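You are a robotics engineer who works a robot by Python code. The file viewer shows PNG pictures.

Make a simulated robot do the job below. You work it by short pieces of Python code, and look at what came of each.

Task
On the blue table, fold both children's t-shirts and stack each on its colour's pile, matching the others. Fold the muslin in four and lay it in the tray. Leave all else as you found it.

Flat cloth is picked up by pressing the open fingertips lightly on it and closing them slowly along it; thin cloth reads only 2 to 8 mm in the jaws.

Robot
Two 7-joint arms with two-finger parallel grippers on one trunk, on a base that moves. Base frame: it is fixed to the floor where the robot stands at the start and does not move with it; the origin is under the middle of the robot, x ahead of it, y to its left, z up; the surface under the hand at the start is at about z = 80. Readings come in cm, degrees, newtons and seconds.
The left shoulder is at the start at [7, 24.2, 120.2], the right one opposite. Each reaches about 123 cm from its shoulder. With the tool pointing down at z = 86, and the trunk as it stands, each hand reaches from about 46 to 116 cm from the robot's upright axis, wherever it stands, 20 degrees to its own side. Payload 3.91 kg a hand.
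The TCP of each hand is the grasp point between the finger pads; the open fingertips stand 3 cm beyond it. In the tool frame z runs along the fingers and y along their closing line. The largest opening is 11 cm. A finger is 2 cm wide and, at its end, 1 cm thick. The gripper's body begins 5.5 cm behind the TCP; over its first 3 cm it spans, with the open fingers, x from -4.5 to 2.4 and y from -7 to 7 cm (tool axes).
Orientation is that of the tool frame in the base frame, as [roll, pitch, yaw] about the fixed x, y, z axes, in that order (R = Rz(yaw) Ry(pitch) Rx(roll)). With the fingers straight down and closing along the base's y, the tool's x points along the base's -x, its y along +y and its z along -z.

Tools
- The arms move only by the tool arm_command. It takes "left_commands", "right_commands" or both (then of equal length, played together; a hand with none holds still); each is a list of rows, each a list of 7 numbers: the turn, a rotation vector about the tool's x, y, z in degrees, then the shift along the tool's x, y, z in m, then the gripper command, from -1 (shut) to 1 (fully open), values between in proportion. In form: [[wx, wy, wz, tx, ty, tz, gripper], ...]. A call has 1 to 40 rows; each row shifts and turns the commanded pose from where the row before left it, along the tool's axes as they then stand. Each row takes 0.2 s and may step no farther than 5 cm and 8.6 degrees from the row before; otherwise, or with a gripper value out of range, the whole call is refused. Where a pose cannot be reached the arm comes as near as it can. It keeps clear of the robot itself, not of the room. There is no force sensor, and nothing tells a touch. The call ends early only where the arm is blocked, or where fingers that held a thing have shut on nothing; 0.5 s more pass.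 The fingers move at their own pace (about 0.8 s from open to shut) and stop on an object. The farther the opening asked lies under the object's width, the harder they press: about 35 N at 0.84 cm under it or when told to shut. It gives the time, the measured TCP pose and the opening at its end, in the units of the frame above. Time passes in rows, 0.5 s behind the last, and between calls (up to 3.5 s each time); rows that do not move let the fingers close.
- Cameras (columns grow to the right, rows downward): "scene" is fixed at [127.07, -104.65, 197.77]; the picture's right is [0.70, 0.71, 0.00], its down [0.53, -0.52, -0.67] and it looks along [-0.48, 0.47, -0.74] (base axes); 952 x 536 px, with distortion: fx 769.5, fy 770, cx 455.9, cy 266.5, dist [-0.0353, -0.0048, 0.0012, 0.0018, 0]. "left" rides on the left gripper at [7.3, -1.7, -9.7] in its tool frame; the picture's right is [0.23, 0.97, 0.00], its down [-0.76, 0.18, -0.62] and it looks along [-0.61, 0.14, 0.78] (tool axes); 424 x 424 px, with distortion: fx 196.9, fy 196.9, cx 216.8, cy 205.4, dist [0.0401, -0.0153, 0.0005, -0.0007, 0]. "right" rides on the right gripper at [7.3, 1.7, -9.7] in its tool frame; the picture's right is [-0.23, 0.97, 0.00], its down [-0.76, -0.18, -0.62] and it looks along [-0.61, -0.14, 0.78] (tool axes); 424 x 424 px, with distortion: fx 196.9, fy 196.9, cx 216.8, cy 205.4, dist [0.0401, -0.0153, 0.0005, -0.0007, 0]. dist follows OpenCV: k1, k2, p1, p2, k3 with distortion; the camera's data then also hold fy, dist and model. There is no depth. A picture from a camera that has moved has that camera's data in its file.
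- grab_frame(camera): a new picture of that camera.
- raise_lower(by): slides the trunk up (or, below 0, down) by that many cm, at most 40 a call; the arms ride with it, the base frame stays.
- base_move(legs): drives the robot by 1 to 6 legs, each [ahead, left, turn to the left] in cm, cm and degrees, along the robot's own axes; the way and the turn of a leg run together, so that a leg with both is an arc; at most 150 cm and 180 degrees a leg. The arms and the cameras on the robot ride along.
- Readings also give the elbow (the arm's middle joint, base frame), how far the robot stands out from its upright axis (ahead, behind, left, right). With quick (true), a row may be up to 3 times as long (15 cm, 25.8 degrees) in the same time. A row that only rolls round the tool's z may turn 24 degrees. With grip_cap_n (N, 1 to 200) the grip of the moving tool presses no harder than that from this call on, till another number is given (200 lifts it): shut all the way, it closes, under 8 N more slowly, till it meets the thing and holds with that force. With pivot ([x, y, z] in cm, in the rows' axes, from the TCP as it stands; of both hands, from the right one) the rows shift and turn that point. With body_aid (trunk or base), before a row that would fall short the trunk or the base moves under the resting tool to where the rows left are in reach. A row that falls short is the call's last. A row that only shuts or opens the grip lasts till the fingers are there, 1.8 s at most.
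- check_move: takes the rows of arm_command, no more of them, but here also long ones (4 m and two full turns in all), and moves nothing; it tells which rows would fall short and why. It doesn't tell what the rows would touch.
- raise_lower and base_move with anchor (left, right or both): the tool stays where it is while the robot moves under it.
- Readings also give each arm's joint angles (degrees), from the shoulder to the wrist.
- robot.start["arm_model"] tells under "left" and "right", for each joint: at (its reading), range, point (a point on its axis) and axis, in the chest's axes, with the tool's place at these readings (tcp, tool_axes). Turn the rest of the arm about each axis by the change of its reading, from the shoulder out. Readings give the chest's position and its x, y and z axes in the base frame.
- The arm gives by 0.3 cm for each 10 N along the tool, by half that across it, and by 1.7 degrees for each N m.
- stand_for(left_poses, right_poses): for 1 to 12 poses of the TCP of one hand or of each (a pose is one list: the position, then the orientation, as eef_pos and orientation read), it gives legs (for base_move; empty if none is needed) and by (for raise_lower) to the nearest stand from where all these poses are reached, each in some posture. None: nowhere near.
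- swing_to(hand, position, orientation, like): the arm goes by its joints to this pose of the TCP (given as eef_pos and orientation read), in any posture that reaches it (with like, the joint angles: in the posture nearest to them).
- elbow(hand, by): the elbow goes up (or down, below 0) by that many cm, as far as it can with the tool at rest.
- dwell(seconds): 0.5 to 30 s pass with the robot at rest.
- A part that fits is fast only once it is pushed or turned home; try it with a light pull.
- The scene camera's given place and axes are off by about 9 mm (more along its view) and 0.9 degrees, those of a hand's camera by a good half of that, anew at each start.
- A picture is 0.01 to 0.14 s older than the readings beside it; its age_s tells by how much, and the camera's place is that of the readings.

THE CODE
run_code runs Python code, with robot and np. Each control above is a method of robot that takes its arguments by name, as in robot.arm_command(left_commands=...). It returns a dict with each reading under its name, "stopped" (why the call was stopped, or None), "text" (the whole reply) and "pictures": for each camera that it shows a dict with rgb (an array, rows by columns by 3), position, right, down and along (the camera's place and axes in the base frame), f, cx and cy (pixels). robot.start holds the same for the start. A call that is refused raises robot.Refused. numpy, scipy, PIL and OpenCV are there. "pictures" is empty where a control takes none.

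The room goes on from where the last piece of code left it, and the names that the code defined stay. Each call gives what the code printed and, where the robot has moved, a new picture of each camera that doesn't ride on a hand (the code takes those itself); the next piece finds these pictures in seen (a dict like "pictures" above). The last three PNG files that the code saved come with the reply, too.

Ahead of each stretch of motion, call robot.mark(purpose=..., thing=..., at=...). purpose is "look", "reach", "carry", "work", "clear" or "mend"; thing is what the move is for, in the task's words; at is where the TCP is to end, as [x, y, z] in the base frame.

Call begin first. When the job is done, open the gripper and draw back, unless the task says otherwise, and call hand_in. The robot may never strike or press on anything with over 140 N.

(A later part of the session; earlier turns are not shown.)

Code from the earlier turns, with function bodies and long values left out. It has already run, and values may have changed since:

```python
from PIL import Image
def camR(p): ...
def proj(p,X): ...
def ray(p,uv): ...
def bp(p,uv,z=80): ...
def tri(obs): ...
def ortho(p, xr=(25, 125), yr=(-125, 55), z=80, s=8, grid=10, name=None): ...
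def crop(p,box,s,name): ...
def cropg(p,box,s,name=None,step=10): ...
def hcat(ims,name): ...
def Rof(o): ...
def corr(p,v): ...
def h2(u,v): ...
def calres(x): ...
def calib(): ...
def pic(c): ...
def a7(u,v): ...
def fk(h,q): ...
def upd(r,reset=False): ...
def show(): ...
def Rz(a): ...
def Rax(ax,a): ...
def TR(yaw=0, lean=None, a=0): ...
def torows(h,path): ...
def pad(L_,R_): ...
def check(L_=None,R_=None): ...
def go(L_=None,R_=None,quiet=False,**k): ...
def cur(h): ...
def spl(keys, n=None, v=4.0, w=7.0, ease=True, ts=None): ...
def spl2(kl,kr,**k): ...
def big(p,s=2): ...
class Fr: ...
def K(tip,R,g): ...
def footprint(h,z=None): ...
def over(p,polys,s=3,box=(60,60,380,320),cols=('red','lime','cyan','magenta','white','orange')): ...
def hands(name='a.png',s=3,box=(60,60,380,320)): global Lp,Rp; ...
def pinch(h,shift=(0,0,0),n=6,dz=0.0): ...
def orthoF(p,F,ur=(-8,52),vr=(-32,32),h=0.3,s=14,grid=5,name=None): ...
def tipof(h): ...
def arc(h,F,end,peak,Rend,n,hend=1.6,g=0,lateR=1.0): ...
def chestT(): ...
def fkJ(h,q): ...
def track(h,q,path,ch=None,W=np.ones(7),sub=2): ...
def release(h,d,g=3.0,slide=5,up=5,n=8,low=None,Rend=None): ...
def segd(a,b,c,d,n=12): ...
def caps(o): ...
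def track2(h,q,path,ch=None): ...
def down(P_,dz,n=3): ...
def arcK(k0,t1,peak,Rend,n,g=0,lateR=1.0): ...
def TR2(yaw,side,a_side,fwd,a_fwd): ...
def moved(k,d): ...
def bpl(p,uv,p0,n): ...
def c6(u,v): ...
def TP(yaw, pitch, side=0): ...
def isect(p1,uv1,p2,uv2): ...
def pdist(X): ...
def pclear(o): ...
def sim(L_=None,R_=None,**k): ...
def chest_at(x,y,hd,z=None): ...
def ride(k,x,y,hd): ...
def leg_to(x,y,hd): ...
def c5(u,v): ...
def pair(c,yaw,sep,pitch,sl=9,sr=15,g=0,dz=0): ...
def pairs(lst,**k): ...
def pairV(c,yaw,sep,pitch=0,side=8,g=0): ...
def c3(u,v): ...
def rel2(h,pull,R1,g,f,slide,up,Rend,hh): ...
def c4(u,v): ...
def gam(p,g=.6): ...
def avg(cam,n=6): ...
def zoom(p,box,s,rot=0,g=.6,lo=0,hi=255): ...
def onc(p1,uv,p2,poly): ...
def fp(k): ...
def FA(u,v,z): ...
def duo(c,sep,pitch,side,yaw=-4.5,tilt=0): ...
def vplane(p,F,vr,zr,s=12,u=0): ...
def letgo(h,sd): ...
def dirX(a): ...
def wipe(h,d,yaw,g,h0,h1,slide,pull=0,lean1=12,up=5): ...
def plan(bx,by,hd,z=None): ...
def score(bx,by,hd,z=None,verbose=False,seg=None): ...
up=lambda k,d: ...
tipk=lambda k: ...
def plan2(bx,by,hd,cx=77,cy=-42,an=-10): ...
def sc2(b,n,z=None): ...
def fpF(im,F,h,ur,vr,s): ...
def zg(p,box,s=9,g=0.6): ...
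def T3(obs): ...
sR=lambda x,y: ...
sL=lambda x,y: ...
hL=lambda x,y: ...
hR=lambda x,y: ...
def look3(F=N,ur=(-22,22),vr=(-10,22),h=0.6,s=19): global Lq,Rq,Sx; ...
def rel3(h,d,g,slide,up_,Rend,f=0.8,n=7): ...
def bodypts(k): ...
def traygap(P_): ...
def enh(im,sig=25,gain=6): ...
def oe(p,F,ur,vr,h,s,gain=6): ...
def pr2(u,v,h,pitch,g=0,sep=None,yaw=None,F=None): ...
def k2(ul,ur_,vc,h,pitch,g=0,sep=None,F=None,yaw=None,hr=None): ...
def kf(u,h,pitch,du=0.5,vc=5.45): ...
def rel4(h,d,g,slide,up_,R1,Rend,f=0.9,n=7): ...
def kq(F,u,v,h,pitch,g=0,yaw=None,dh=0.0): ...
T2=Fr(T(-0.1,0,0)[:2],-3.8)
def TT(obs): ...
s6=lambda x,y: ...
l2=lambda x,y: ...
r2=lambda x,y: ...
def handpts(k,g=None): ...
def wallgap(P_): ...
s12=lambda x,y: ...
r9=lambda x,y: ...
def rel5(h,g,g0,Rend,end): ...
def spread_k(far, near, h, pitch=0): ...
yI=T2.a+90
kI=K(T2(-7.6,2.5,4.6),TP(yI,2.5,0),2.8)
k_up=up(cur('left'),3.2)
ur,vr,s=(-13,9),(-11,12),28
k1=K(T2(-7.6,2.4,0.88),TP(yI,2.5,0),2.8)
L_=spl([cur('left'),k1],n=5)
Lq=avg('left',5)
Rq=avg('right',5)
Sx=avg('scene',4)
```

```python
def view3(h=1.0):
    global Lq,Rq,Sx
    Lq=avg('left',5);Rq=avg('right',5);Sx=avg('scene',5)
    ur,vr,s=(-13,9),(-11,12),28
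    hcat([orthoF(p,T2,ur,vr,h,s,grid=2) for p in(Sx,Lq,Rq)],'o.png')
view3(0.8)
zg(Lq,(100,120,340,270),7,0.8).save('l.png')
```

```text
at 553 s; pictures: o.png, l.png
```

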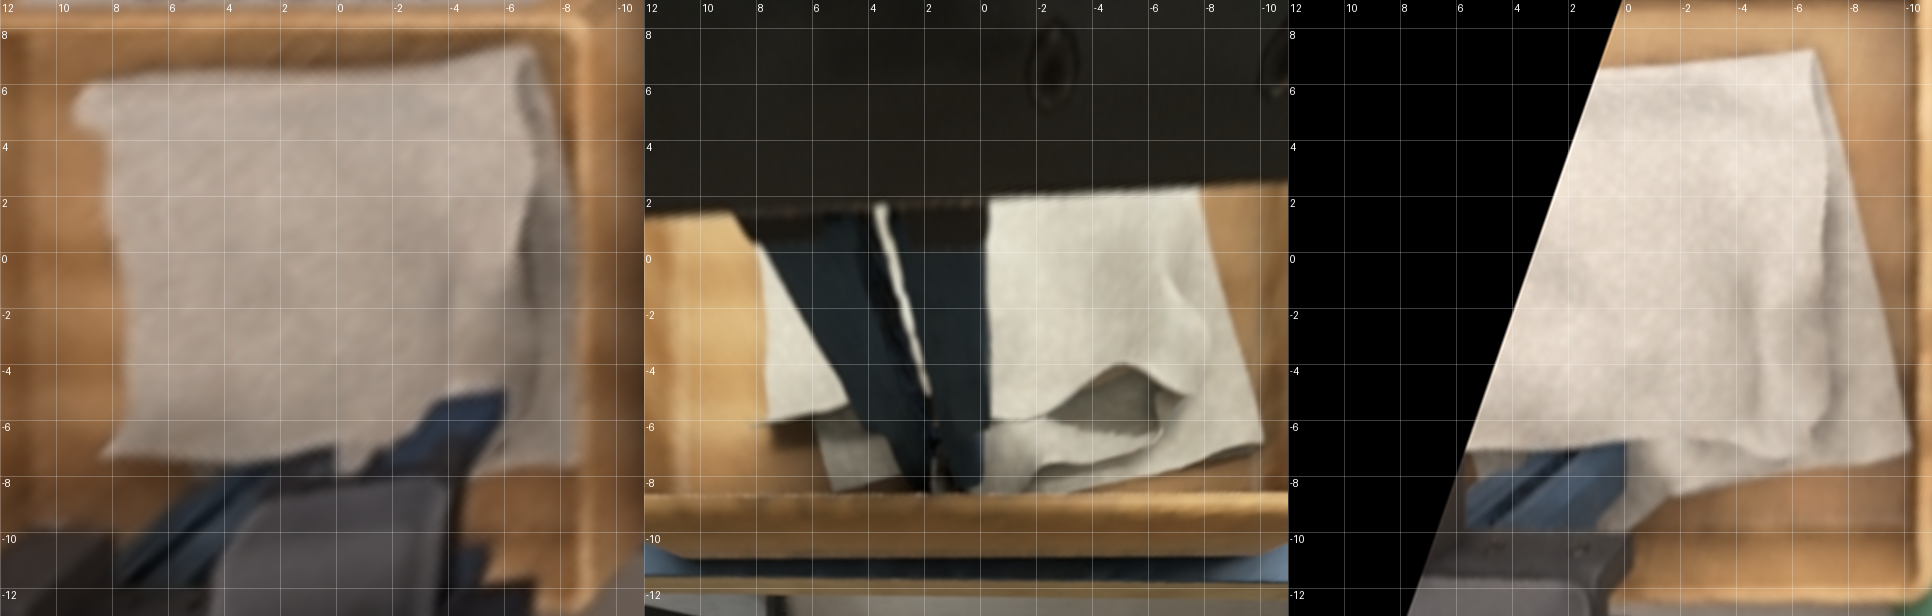

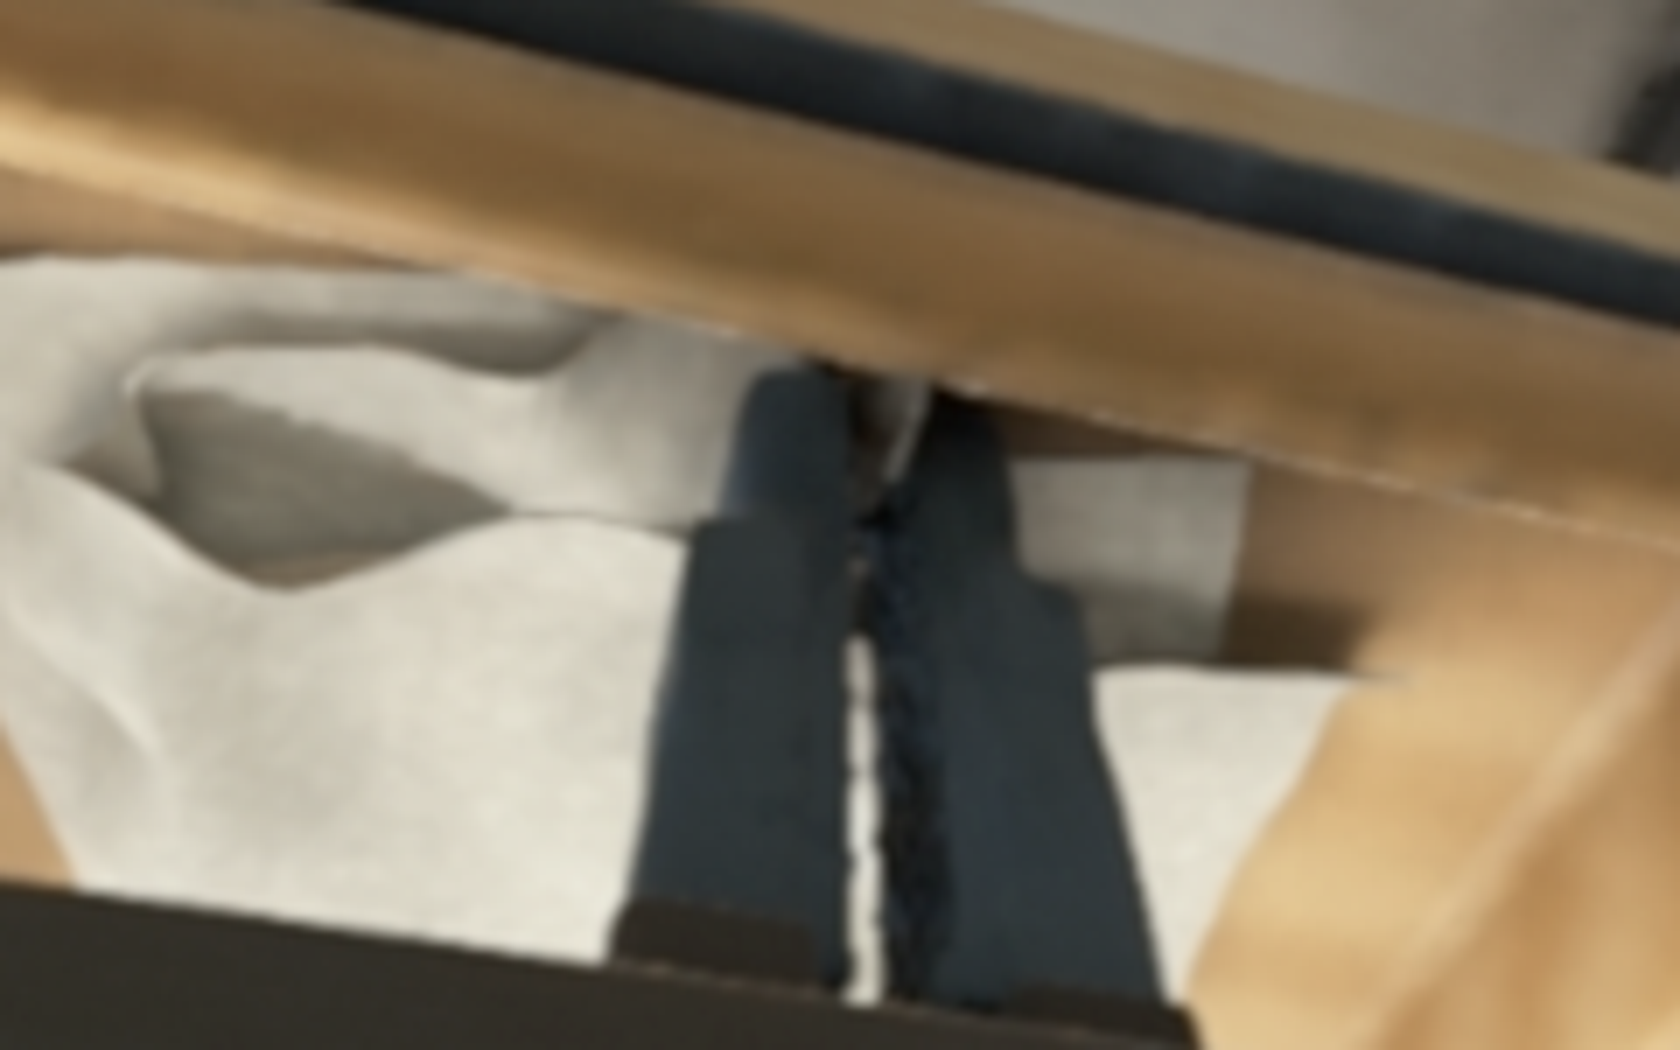

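```python
L_=spl([cur('left'),K(T2(-7.5,1.6,1.8),TP(yI,5,0),0),K(T2(-7.1,3.3,1.9),TP(yI,12,0),0)],n=5); print(wallgap(L_)); go(L_,None)
view3(0.8)
zg(Lq,(100,120,340,270),7,0.8).save('l.png')
```

```text
(np.float64(1.2), 0)
left [48.57, -2.73, 84.69] [-168.2, -0.1, 176.0] err [-0.01  0.08 -0.14] [ 0.21  0.09 -0.2 ] gap 0.21 
   q [84.7, 58.4, -104.3, 127.3, 82.8, -67.2, 53.8] elb [20.6, 41.0, 116.1]
right [56.68, -23.29, 97.69] [-171.6, -19.9, 82.2] err [-0.02  0.06 -0.1 ] [ 0.09 -0.11  0.06] gap 3.34 
   q [97.7, 40.6, -103.5, 123.0, -84.6, 58.6, 7.1] elb [56.2, -79.6, 124.8]
t 554.2 base [-4.01, -33.6, 11.1] chest [-2.84, -33.14, 119.82] stopped None
at 554 s; pictures: scene, o.png, l.png
```

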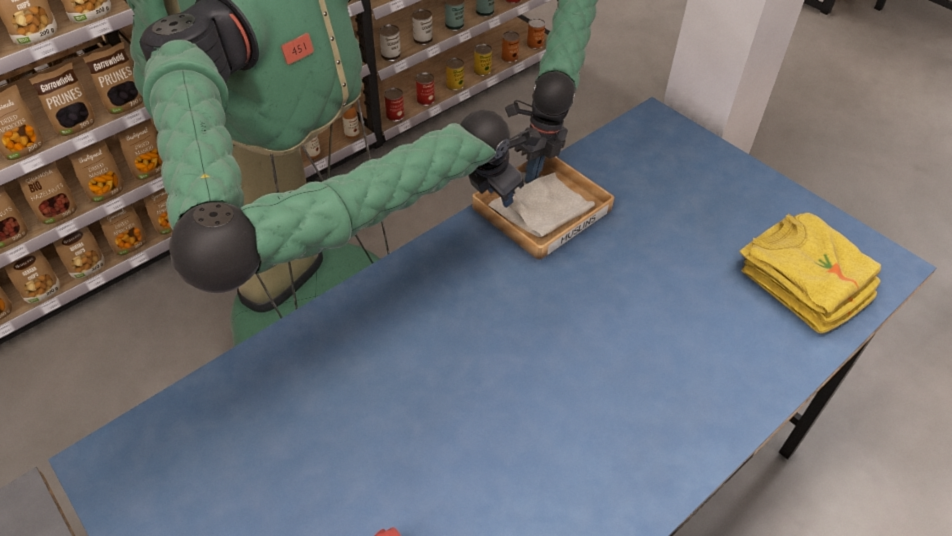

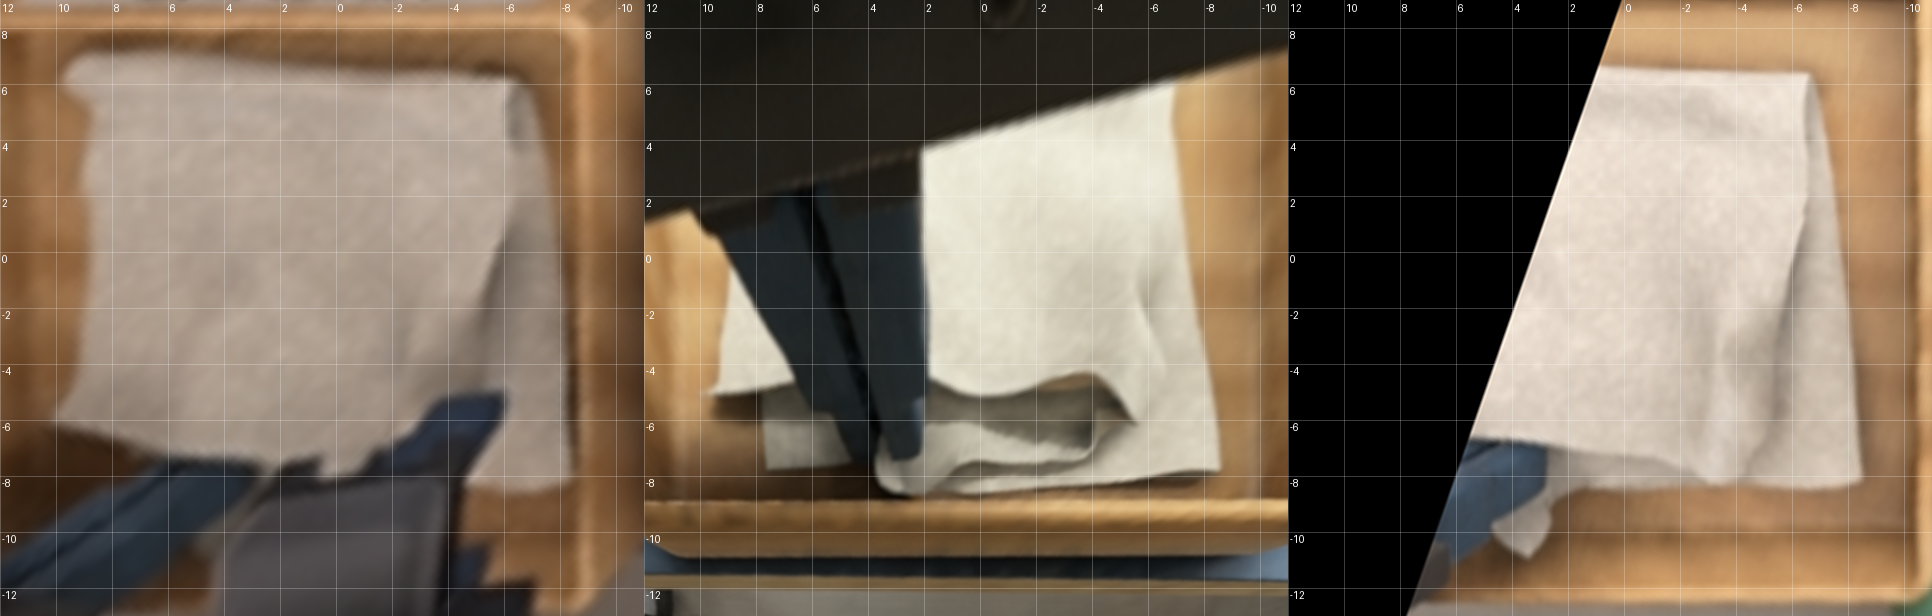

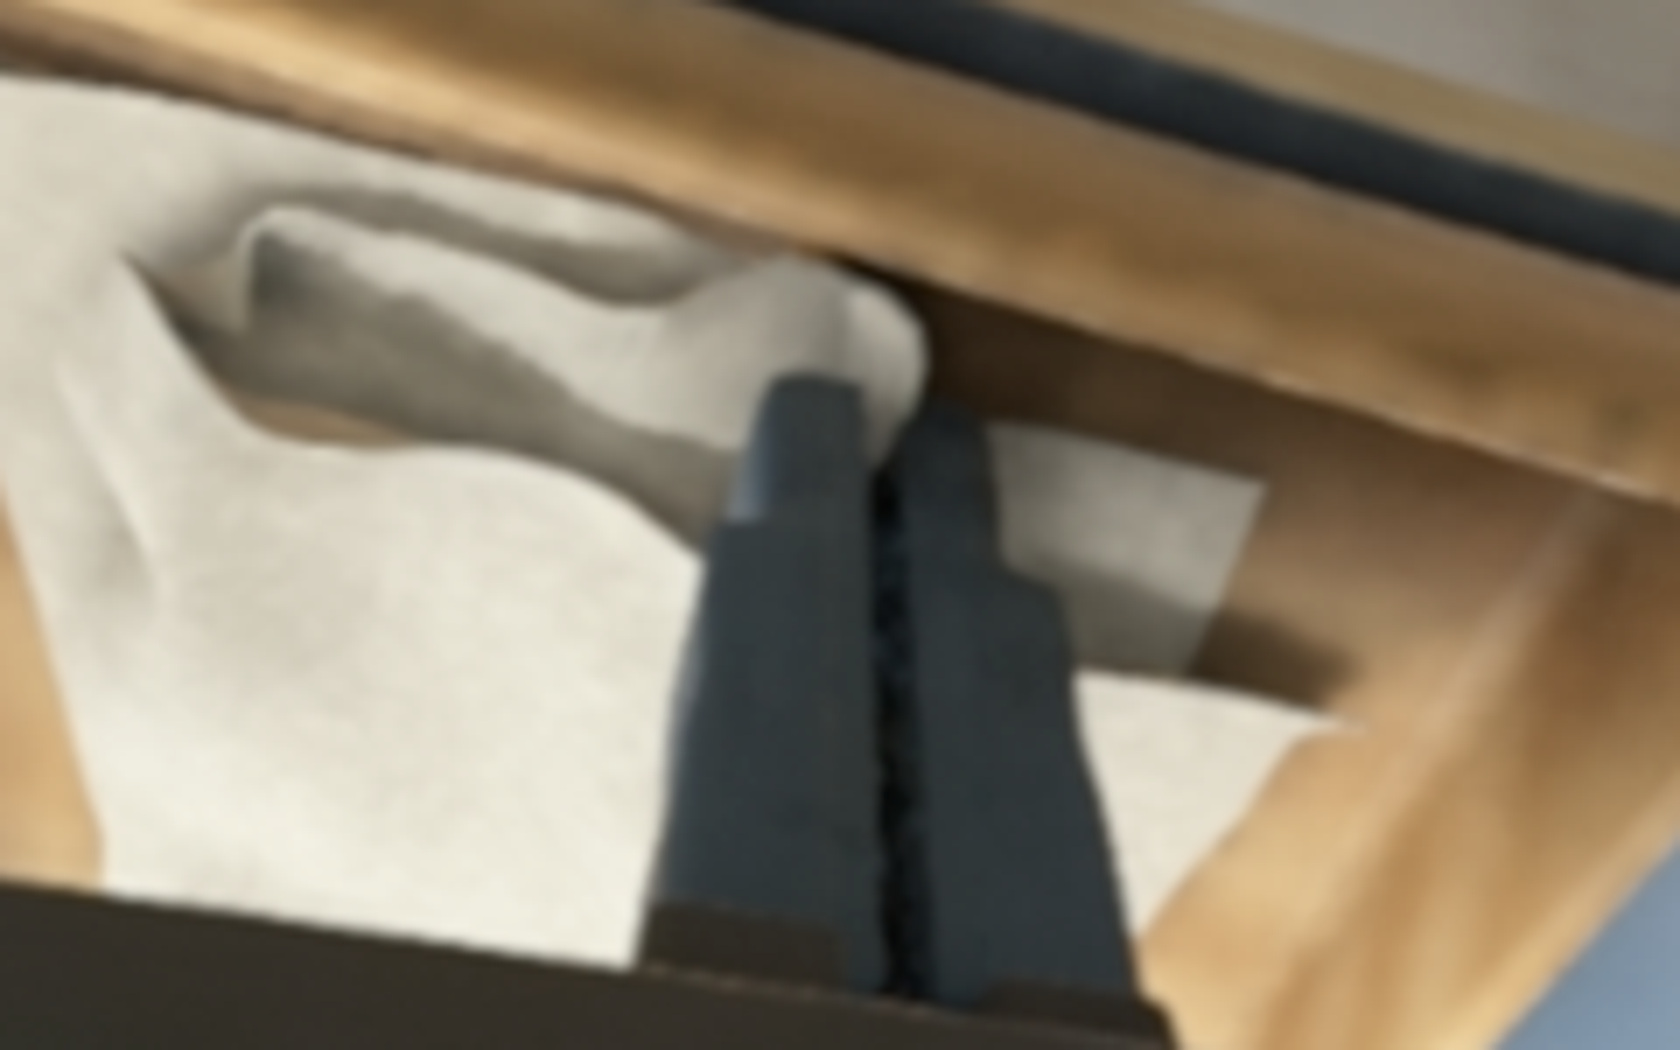

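```python
k1=K(T2(-6.3,2.9,1.5),TP(yI,15,0),0)
L_=spl([cur('left'),k1],n=3)
R1=k1[1]
L_+=[K(T2(-6.3,3.2,1.6),R1,1.6),K(T2(-6.3,3.6,1.75),R1,3.2),K(T2(-6.3,3.6,1.75),R1,3.2)]
L_+=spl([L_[-1],K(T2(-6.4,4.6,5),TP(yI,12,0),3.4),K(T2(-6.5,5,13),TP(yI,4,0),4.5)],n=7)
print(wallgap(L_)); sim(L_,None)
robot.mark(purpose="clear",thing="folded muslin in the tray",at=[float(x) for x in L_[-1][0]])
go(L_,None)
view3(1.0)
hcat([Image.fromarray(Lq['rgb']).resize((848,848),Image.BICUBIC),Image.fromarray(Rq['rgb']).resize((848,848),Image.BICUBIC)],'h.png')
```

```text
(np.float64(1.9), 0)
min clearance 12.3 (parts 3,4) at row 12
L elbow min z 115.1 at [ 21.22  41.07 115.1 ] end [ 21.74  41.03 121.25] miss 0.0 
   qmin [  84.   57. -104.  125.   84.  -80.   50.] qmax [  94.   59. -101.  129.   89.  -65.   56.] qend [  94.   57. -101.  129.   89.  -80.   56.]
R elbow min z 124.7 at [ 56.02 -79.18 124.69] end [ 56.02 -79.18 124.69] miss 0.0 
   qmin [  97.   41. -104.  122.  -84.   59.    5.] qmax [  97.   41. -104.  122.  -84.   59.    5.] qend [  97.   41. -104.  122.  -84.   59.    5.]
pillar clearance 20.9 at row 2
left [49.25, -1.47, 95.88] [-175.8, -0.1, 176.1] err [-0.01  0.09 -0.11] [-0.19  0.11 -0.1 ] gap 4.41 
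   q [94.8, 58.2, -101.5, 130.0, 89.1, -79.2, 56.5] elb [20.9, 40.9, 121.9]
right [56.69, -23.28, 97.67] [-171.6, -19.9, 82.2] err [-0.01  0.07 -0.12] [ 0.09 -0.11  0.06] gap 3.34 
   q [98.0, 40.5, -104.1, 123.0, -84.6, 58.2, 7.0] elb [56.2, -79.5, 125.2]
t 557.1 base [-4.01, -33.6, 11.1] chest [-2.82, -33.15, 119.97] stopped None
at 557 s; pictures: scene, o.png, h.png
```

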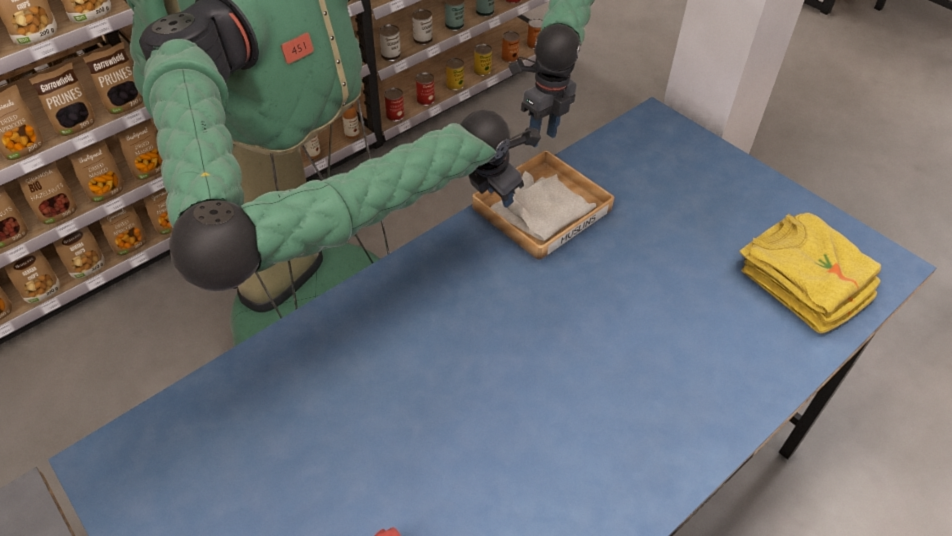

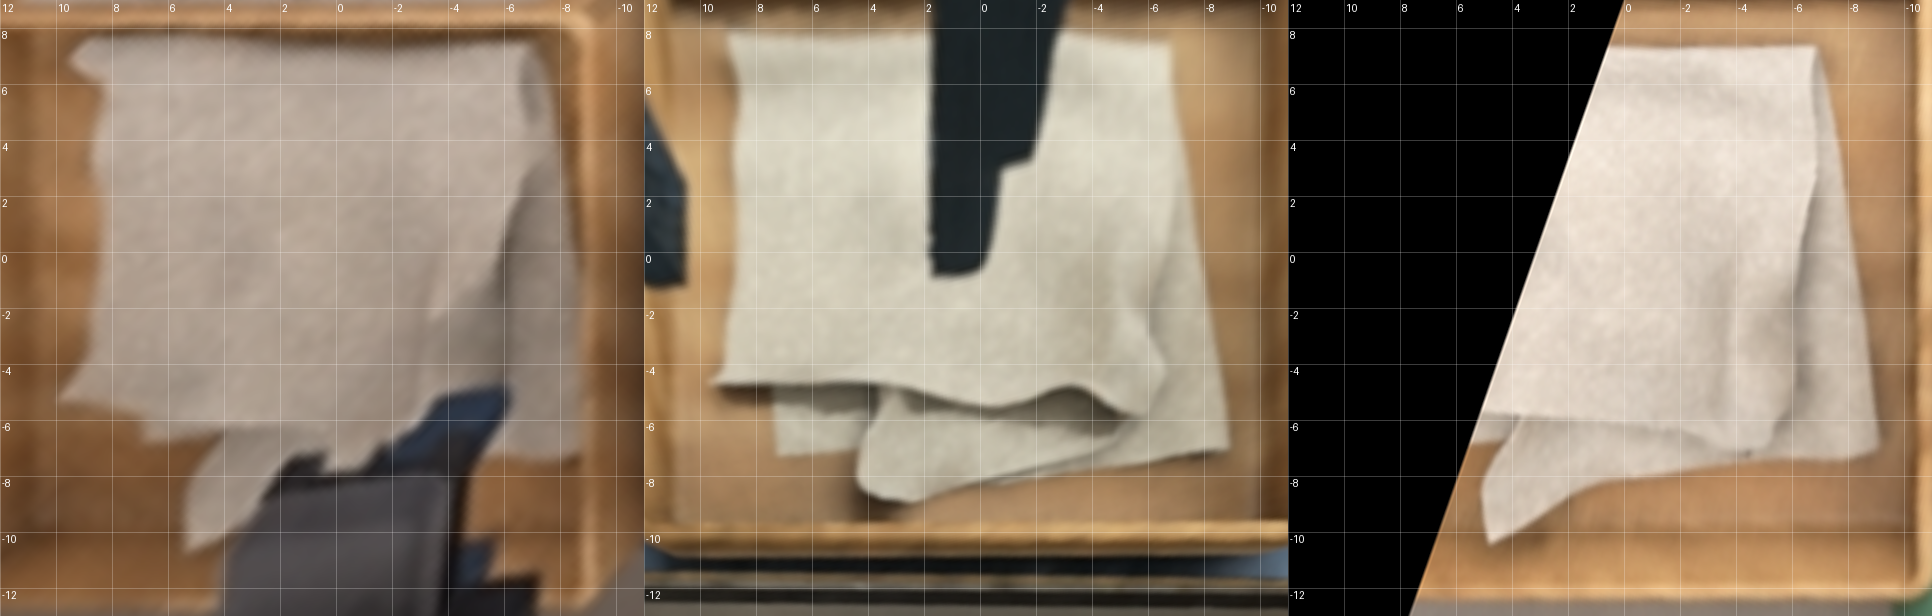

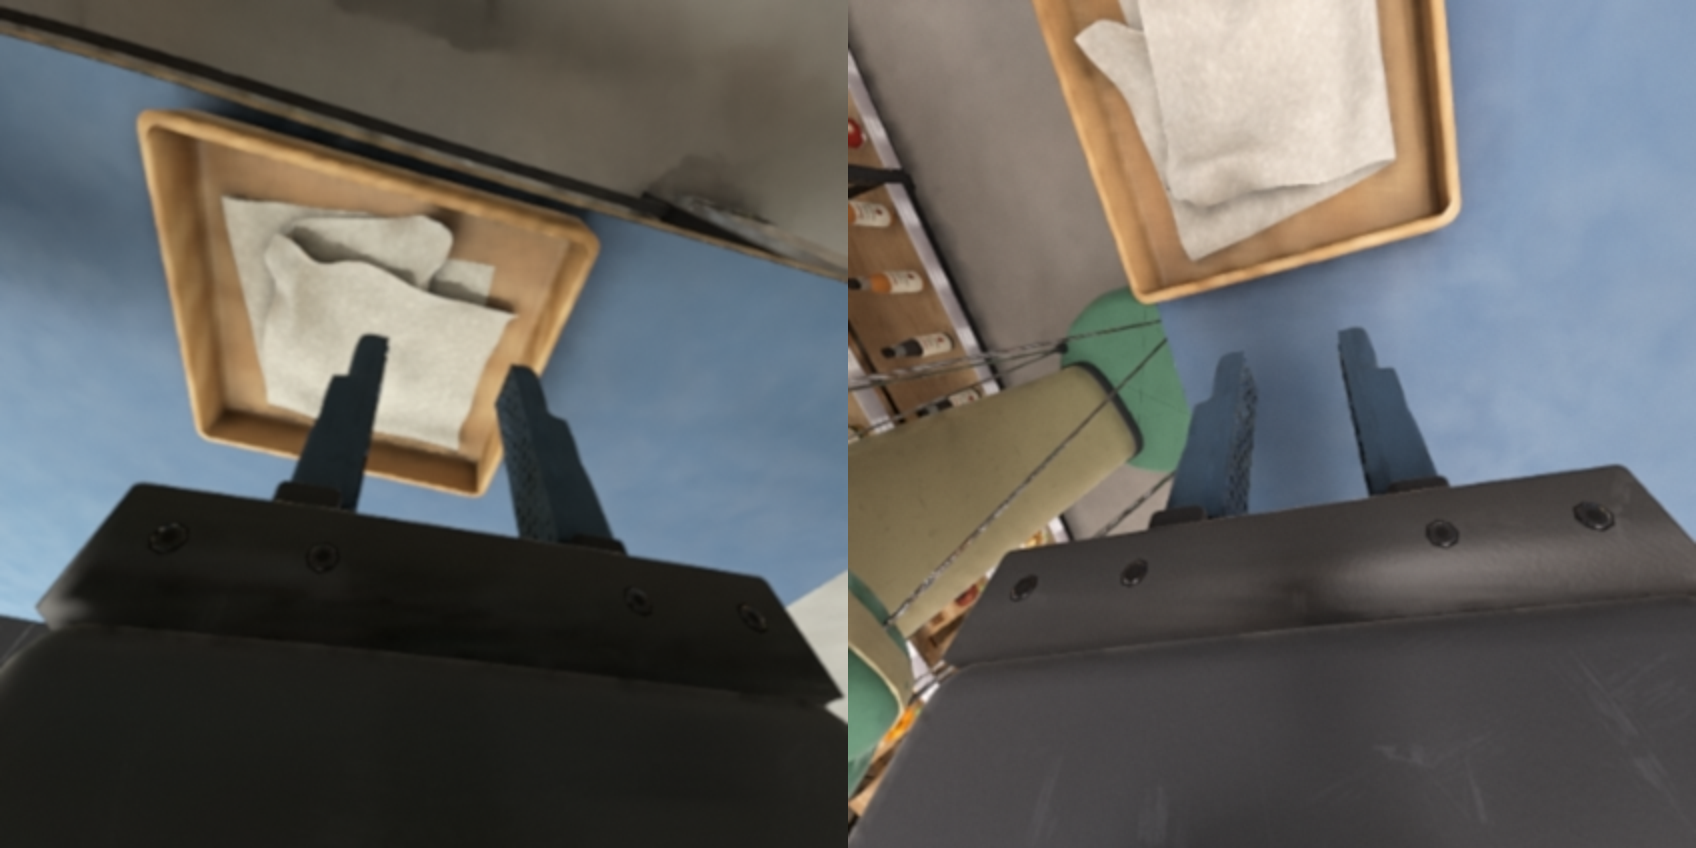

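```python
pin=(-7.2,1.8); d0=np.array([-3.7,-1.0]); d1=np.array([-4.3,-3.3])
k0=spread_k(pin,tuple(d0),0.88,1.5)
L_=spl([cur('left'),up(k0,4.5),k0],v=2.5,w=7); print(len(L_),wallgap(L_)); sim(L_,None); check(L_,None)
robot.mark(purpose="mend",thing="square up the muslin's top ply",at=[float(x) for x in k0[0]])
go(L_,None)
view3(1.0)
zg(Lq,(60,90,360,280),5,0.9).save('l.png')
```

```text
12 (np.float64(1.1), 11)
min clearance 8.1 (parts 3,5) at row 7
L elbow min z 115.7 at [ 28.05  37.27 115.71] end [ 28.05  37.27 115.71] miss 0.0 
   qmin [  85.   49. -106.  126.   75.  -79.   58.] qmax [  95.   57. -102.  129.   89.  -75.  116.] qend [  85.   49. -106.  126.   75.  -75.  116.]
R elbow min z 125.0 at [ 56.06 -79.11 125.05] end [ 56.06 -79.11 125.05] miss 0.0 
   qmin [  98.   41. -104.  122.  -84.   58.    5.] qmax [  98.   41. -104.  122.  -84.   58.    5.] qend [  98.   41. -104.  122.  -84.   58.    5.]
pillar clearance 17.2 at row 11
left 12 rows; max step 0.021 6.5
every row is in reach
left [49.92, -6.37, 83.87] [-178.7, -0.1, -132.6] err [-0.01  0.01 -0.01] [ 0.06  0.21 -0.14] gap 3.5 
   q [85.8, 50.0, -106.3, 127.2, 74.7, -75.0, 116.0] elb [27.5, 37.2, 116.2]
right [56.7, -23.33, 97.69] [-171.6, -20.0, 82.2] err [-0.    0.02 -0.1 ] [ 0.19 -0.13  0.06] gap 3.34 
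   q [97.7, 40.6, -103.7, 123.0, -84.7, 58.5, 7.1] elb [56.2, -79.5, 125.0]
t 560.2 base [-4.01, -33.6, 11.1] chest [-2.8, -33.21, 119.92] stopped None
at 560 s; pictures: scene, o.png, l.png
```

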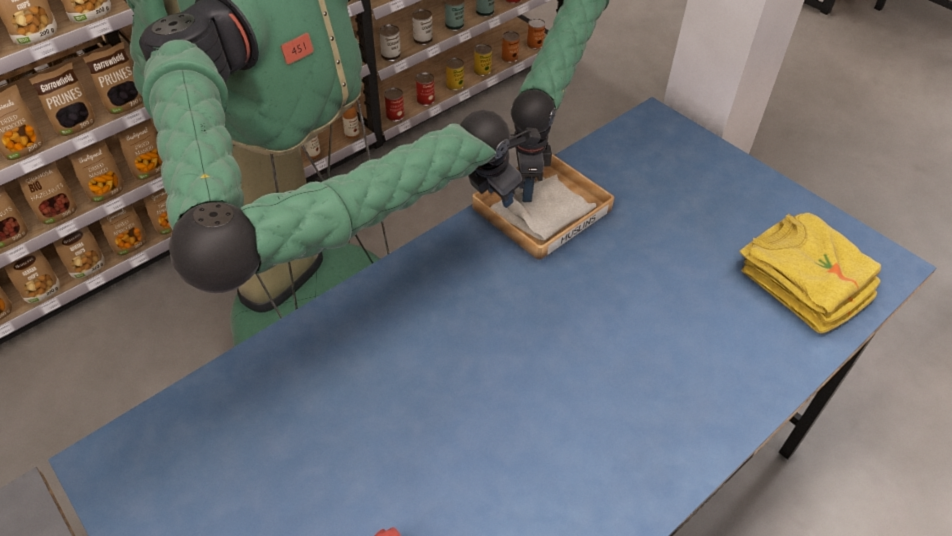

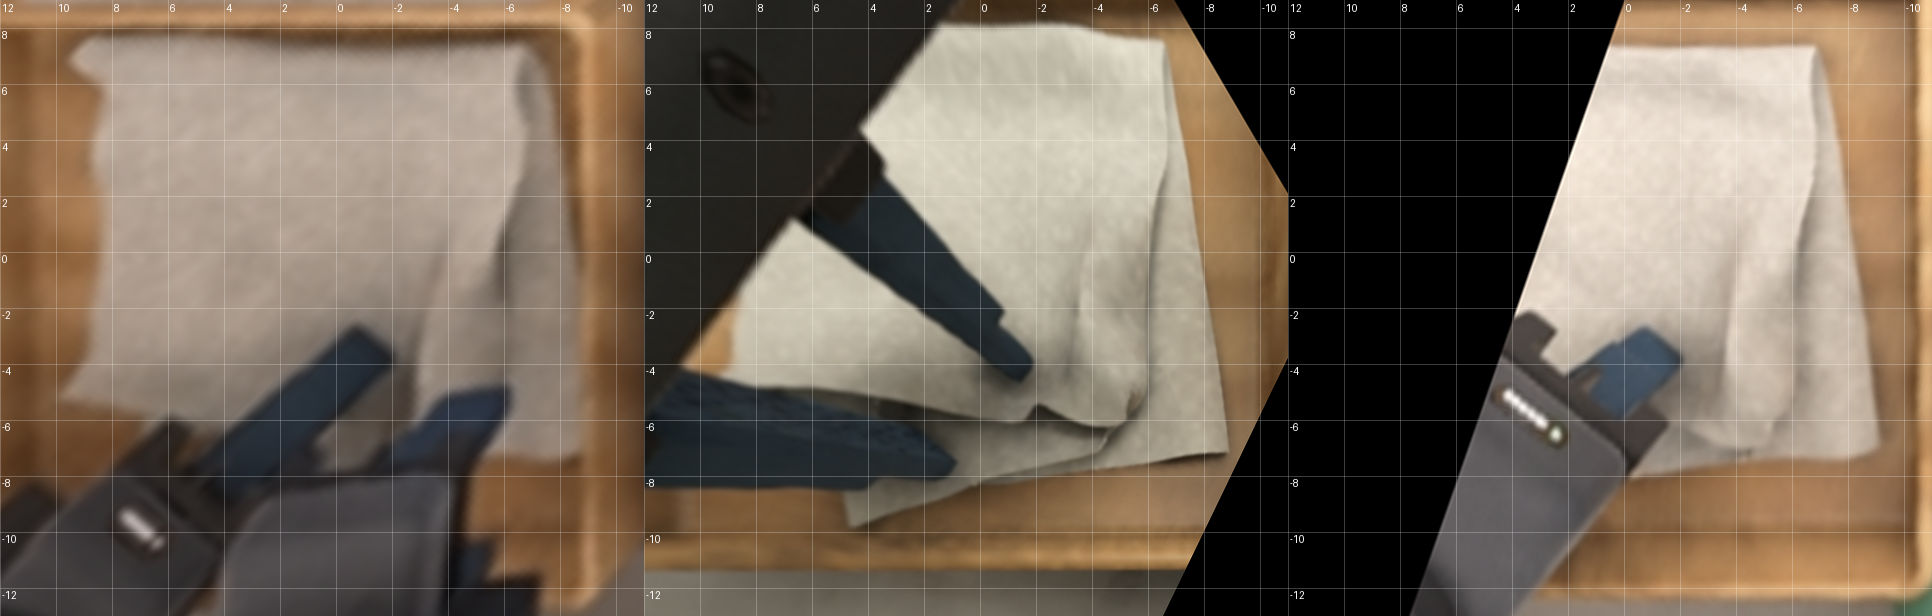

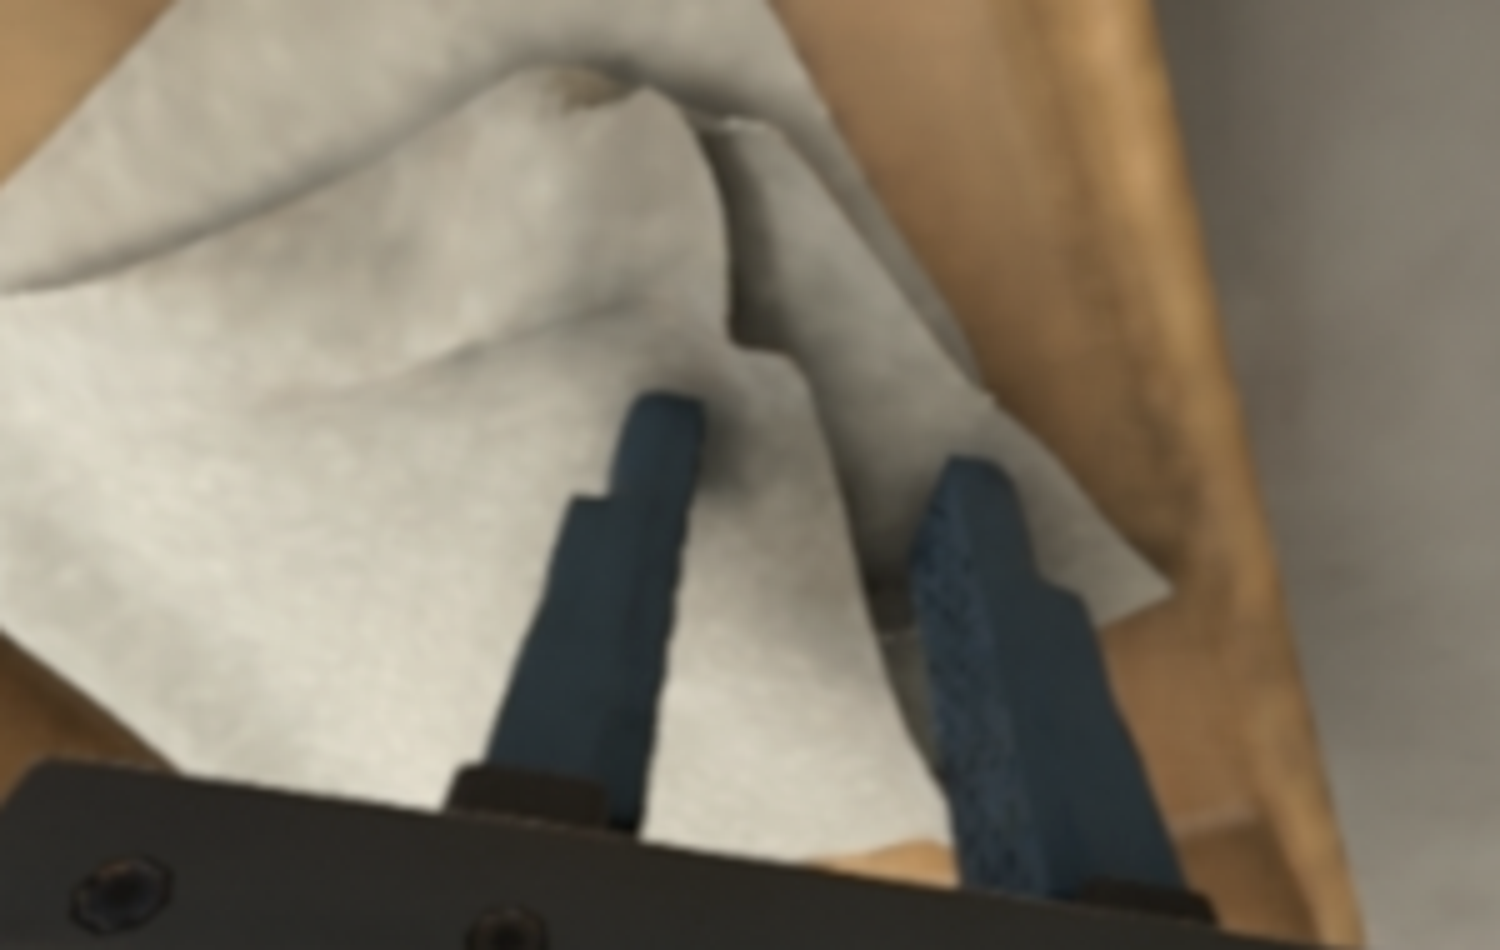

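```python
L_=[spread_k(pin,tuple(d0),0.78,2.3)]+[spread_k(pin,tuple(d0+(d1-d0)*f),0.78,2.0) for f in(0.2,0.4,0.6,0.8,1.0)]
print(wallgap(L_)); go(L_,None)
view3(1.0)
zg(Lq,(60,90,360,280),5,0.9).save('l.png')
```

```text
(np.float64(1.0), 0)
left [49.55, -7.43, 83.89] [-178.4, -0.2, -154.0] err [-0.02  0.04  0.11] [0.27 0.35 0.18] gap 4.85 
   q [86.6, 48.9, -107.7, 127.4, 75.1, -73.8, 95.7] elb [28.4, 36.7, 116.9]
right [56.67, -23.32, 97.66] [-171.6, -19.9, 82.2] err [-0.03  0.03 -0.13] [ 0.09 -0.11  0.06] gap 3.34 
   q [97.5, 40.5, -103.8, 122.9, -85.0, 58.4, 7.1] elb [56.2, -79.5, 125.1]
t 561.9 base [-4.01, -33.6, 11.1] chest [-2.84, -33.2, 120.18] stopped None
at 562 s; pictures: scene, o.png, l.png
```

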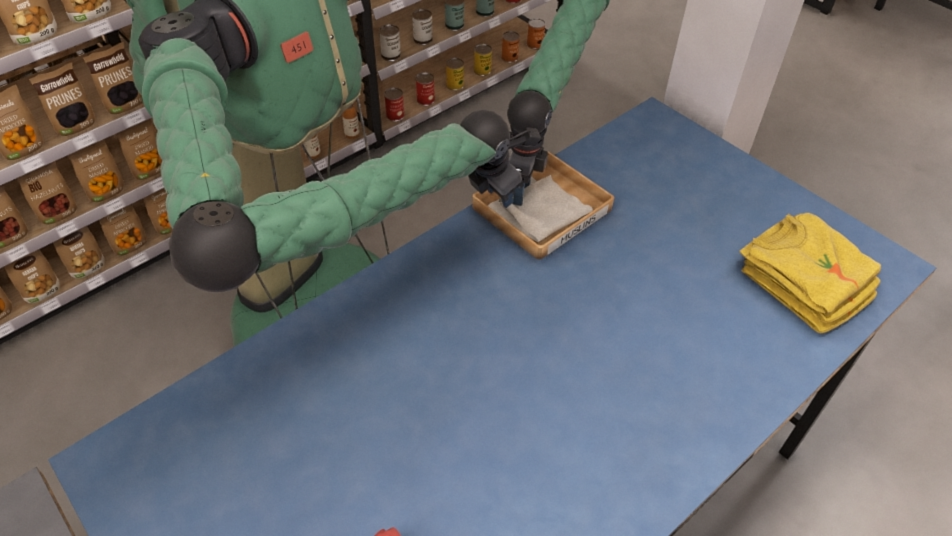

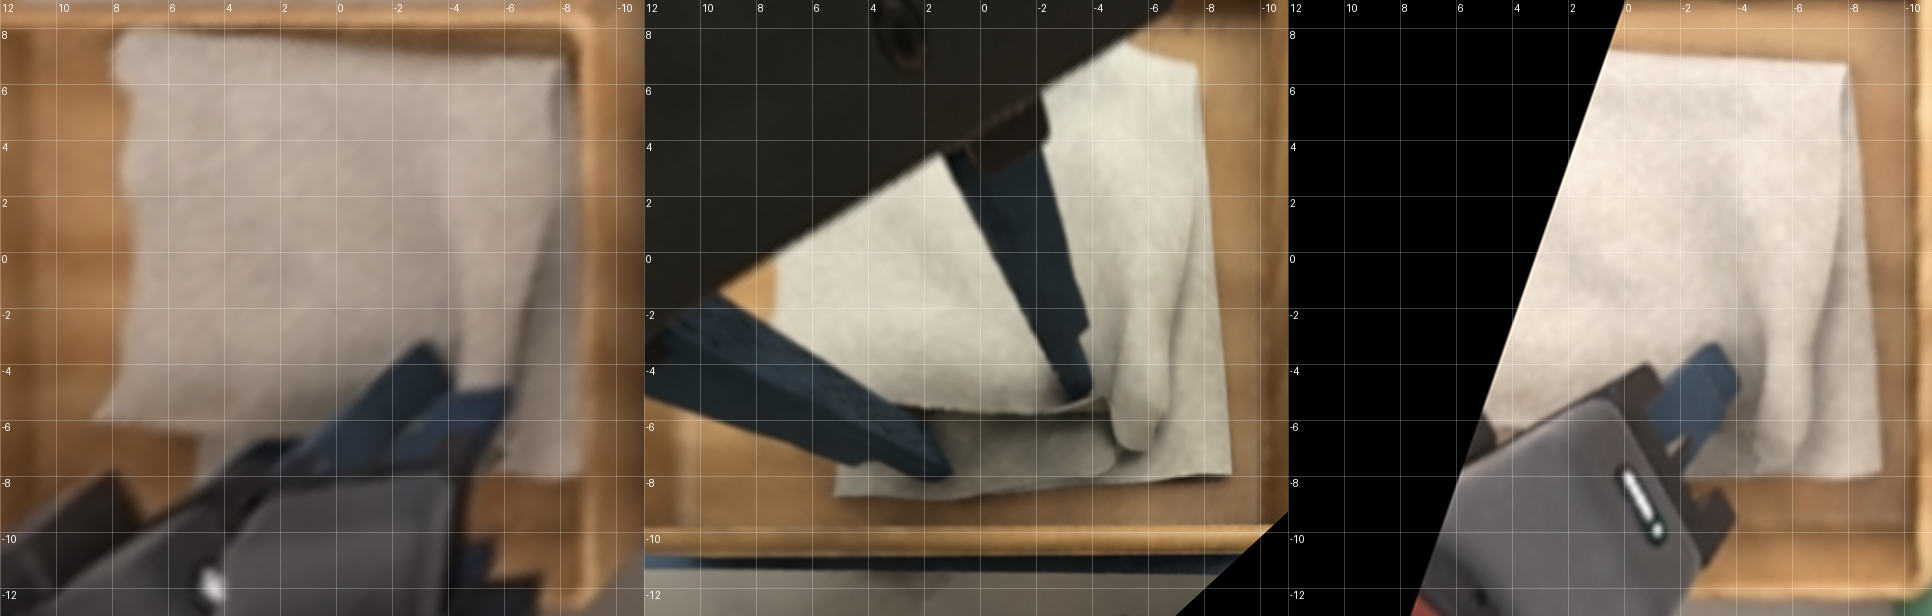

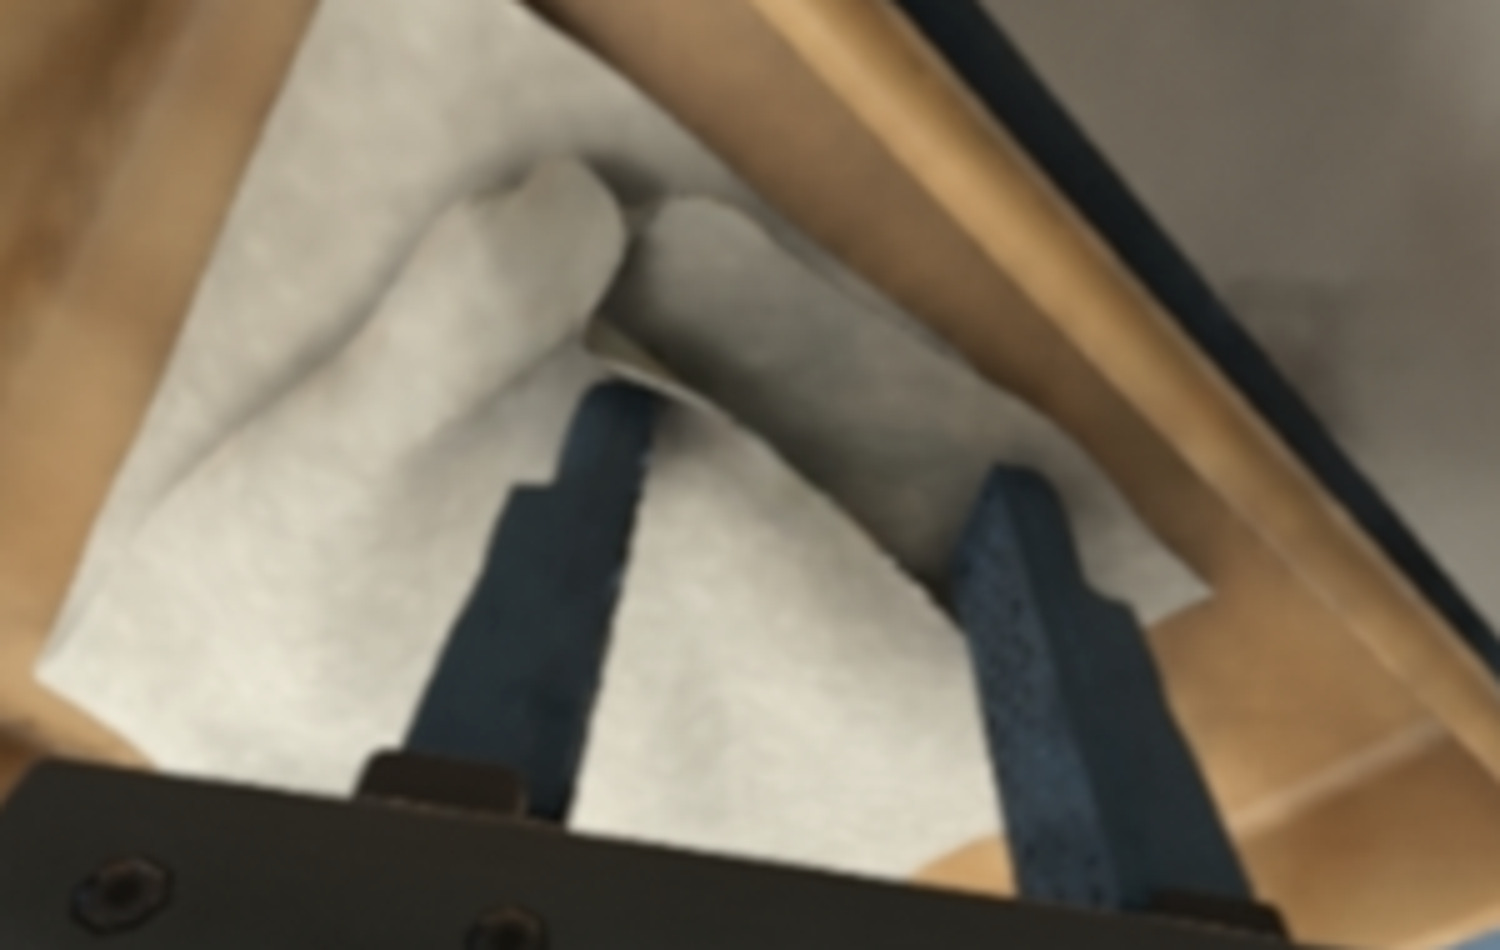

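```python
k=cur('left')
L_=spl([k,up(k,4),K(T2(-6.5,3,14),TP(yI+8,0,0),5.5)],n=8); print(wallgap(L_)); sim(L_,None)
robot.mark(purpose="clear",thing="folded muslin in the tray",at=[float(x) for x in L_[-1][0]])
go(L_,None)
view3(1.0)
hcat([Image.fromarray(Lq['rgb']).resize((848,848),Image.BICUBIC),Image.fromarray(Rq['rgb']).resize((848,848),Image.BICUBIC)],'h.png')
zg(Sx,(465,140,625,265),8,1).save('s.png')
```

```text
(np.float64(1.2), 0)
min clearance 6.8 (parts 3,5) at row 2
L elbow min z 116.8 at [ 28.72  36.84 116.79] end [ 24.74  39.31 123.39] miss 0.0 
   qmin [  87.   48. -107.  126.   76.  -82.   69.] qmax [  97.   53. -103.  130.   88.  -74.   95.] qend [  97.   53. -103.  130.   88.  -82.   69.]
R elbow min z 124.9 at [ 56.09 -79.14 124.89] end [ 56.09 -79.14 124.89] miss 0.0 
   qmin [  97.   41. -104.  122.  -84.   58.    6.] qmax [  97.   41. -104.  122.  -84.   58.    6.] qend [  97.   41. -104.  122.  -84.   58.    6.]
pillar clearance 16.8 at row 0
left [49.13, -3.77, 96.87] [180.0, -0.3, -175.7] err [ 0.02 -0.   -0.13] [-0.02  0.3   0.1 ] gap 5.53 
   q [96.7, 54.3, -102.8, 130.9, 87.8, -81.9, 69.7] elb [24.2, 39.3, 123.7]
right [56.71, -23.29, 97.66] [-171.5, -19.9, 82.2] err [ 0.01  0.06 -0.13] [ 0.1  -0.02  0.1 ] gap 3.34 
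   q [97.4, 40.5, -103.9, 122.9, -85.1, 58.3, 7.1] elb [56.2, -79.5, 125.2]
t 564.0 base [-4.01, -33.6, 11.1] chest [-2.79, -33.15, 120.38] stopped None
at 564 s; pictures: scene, o.png, h.png, s.png
```

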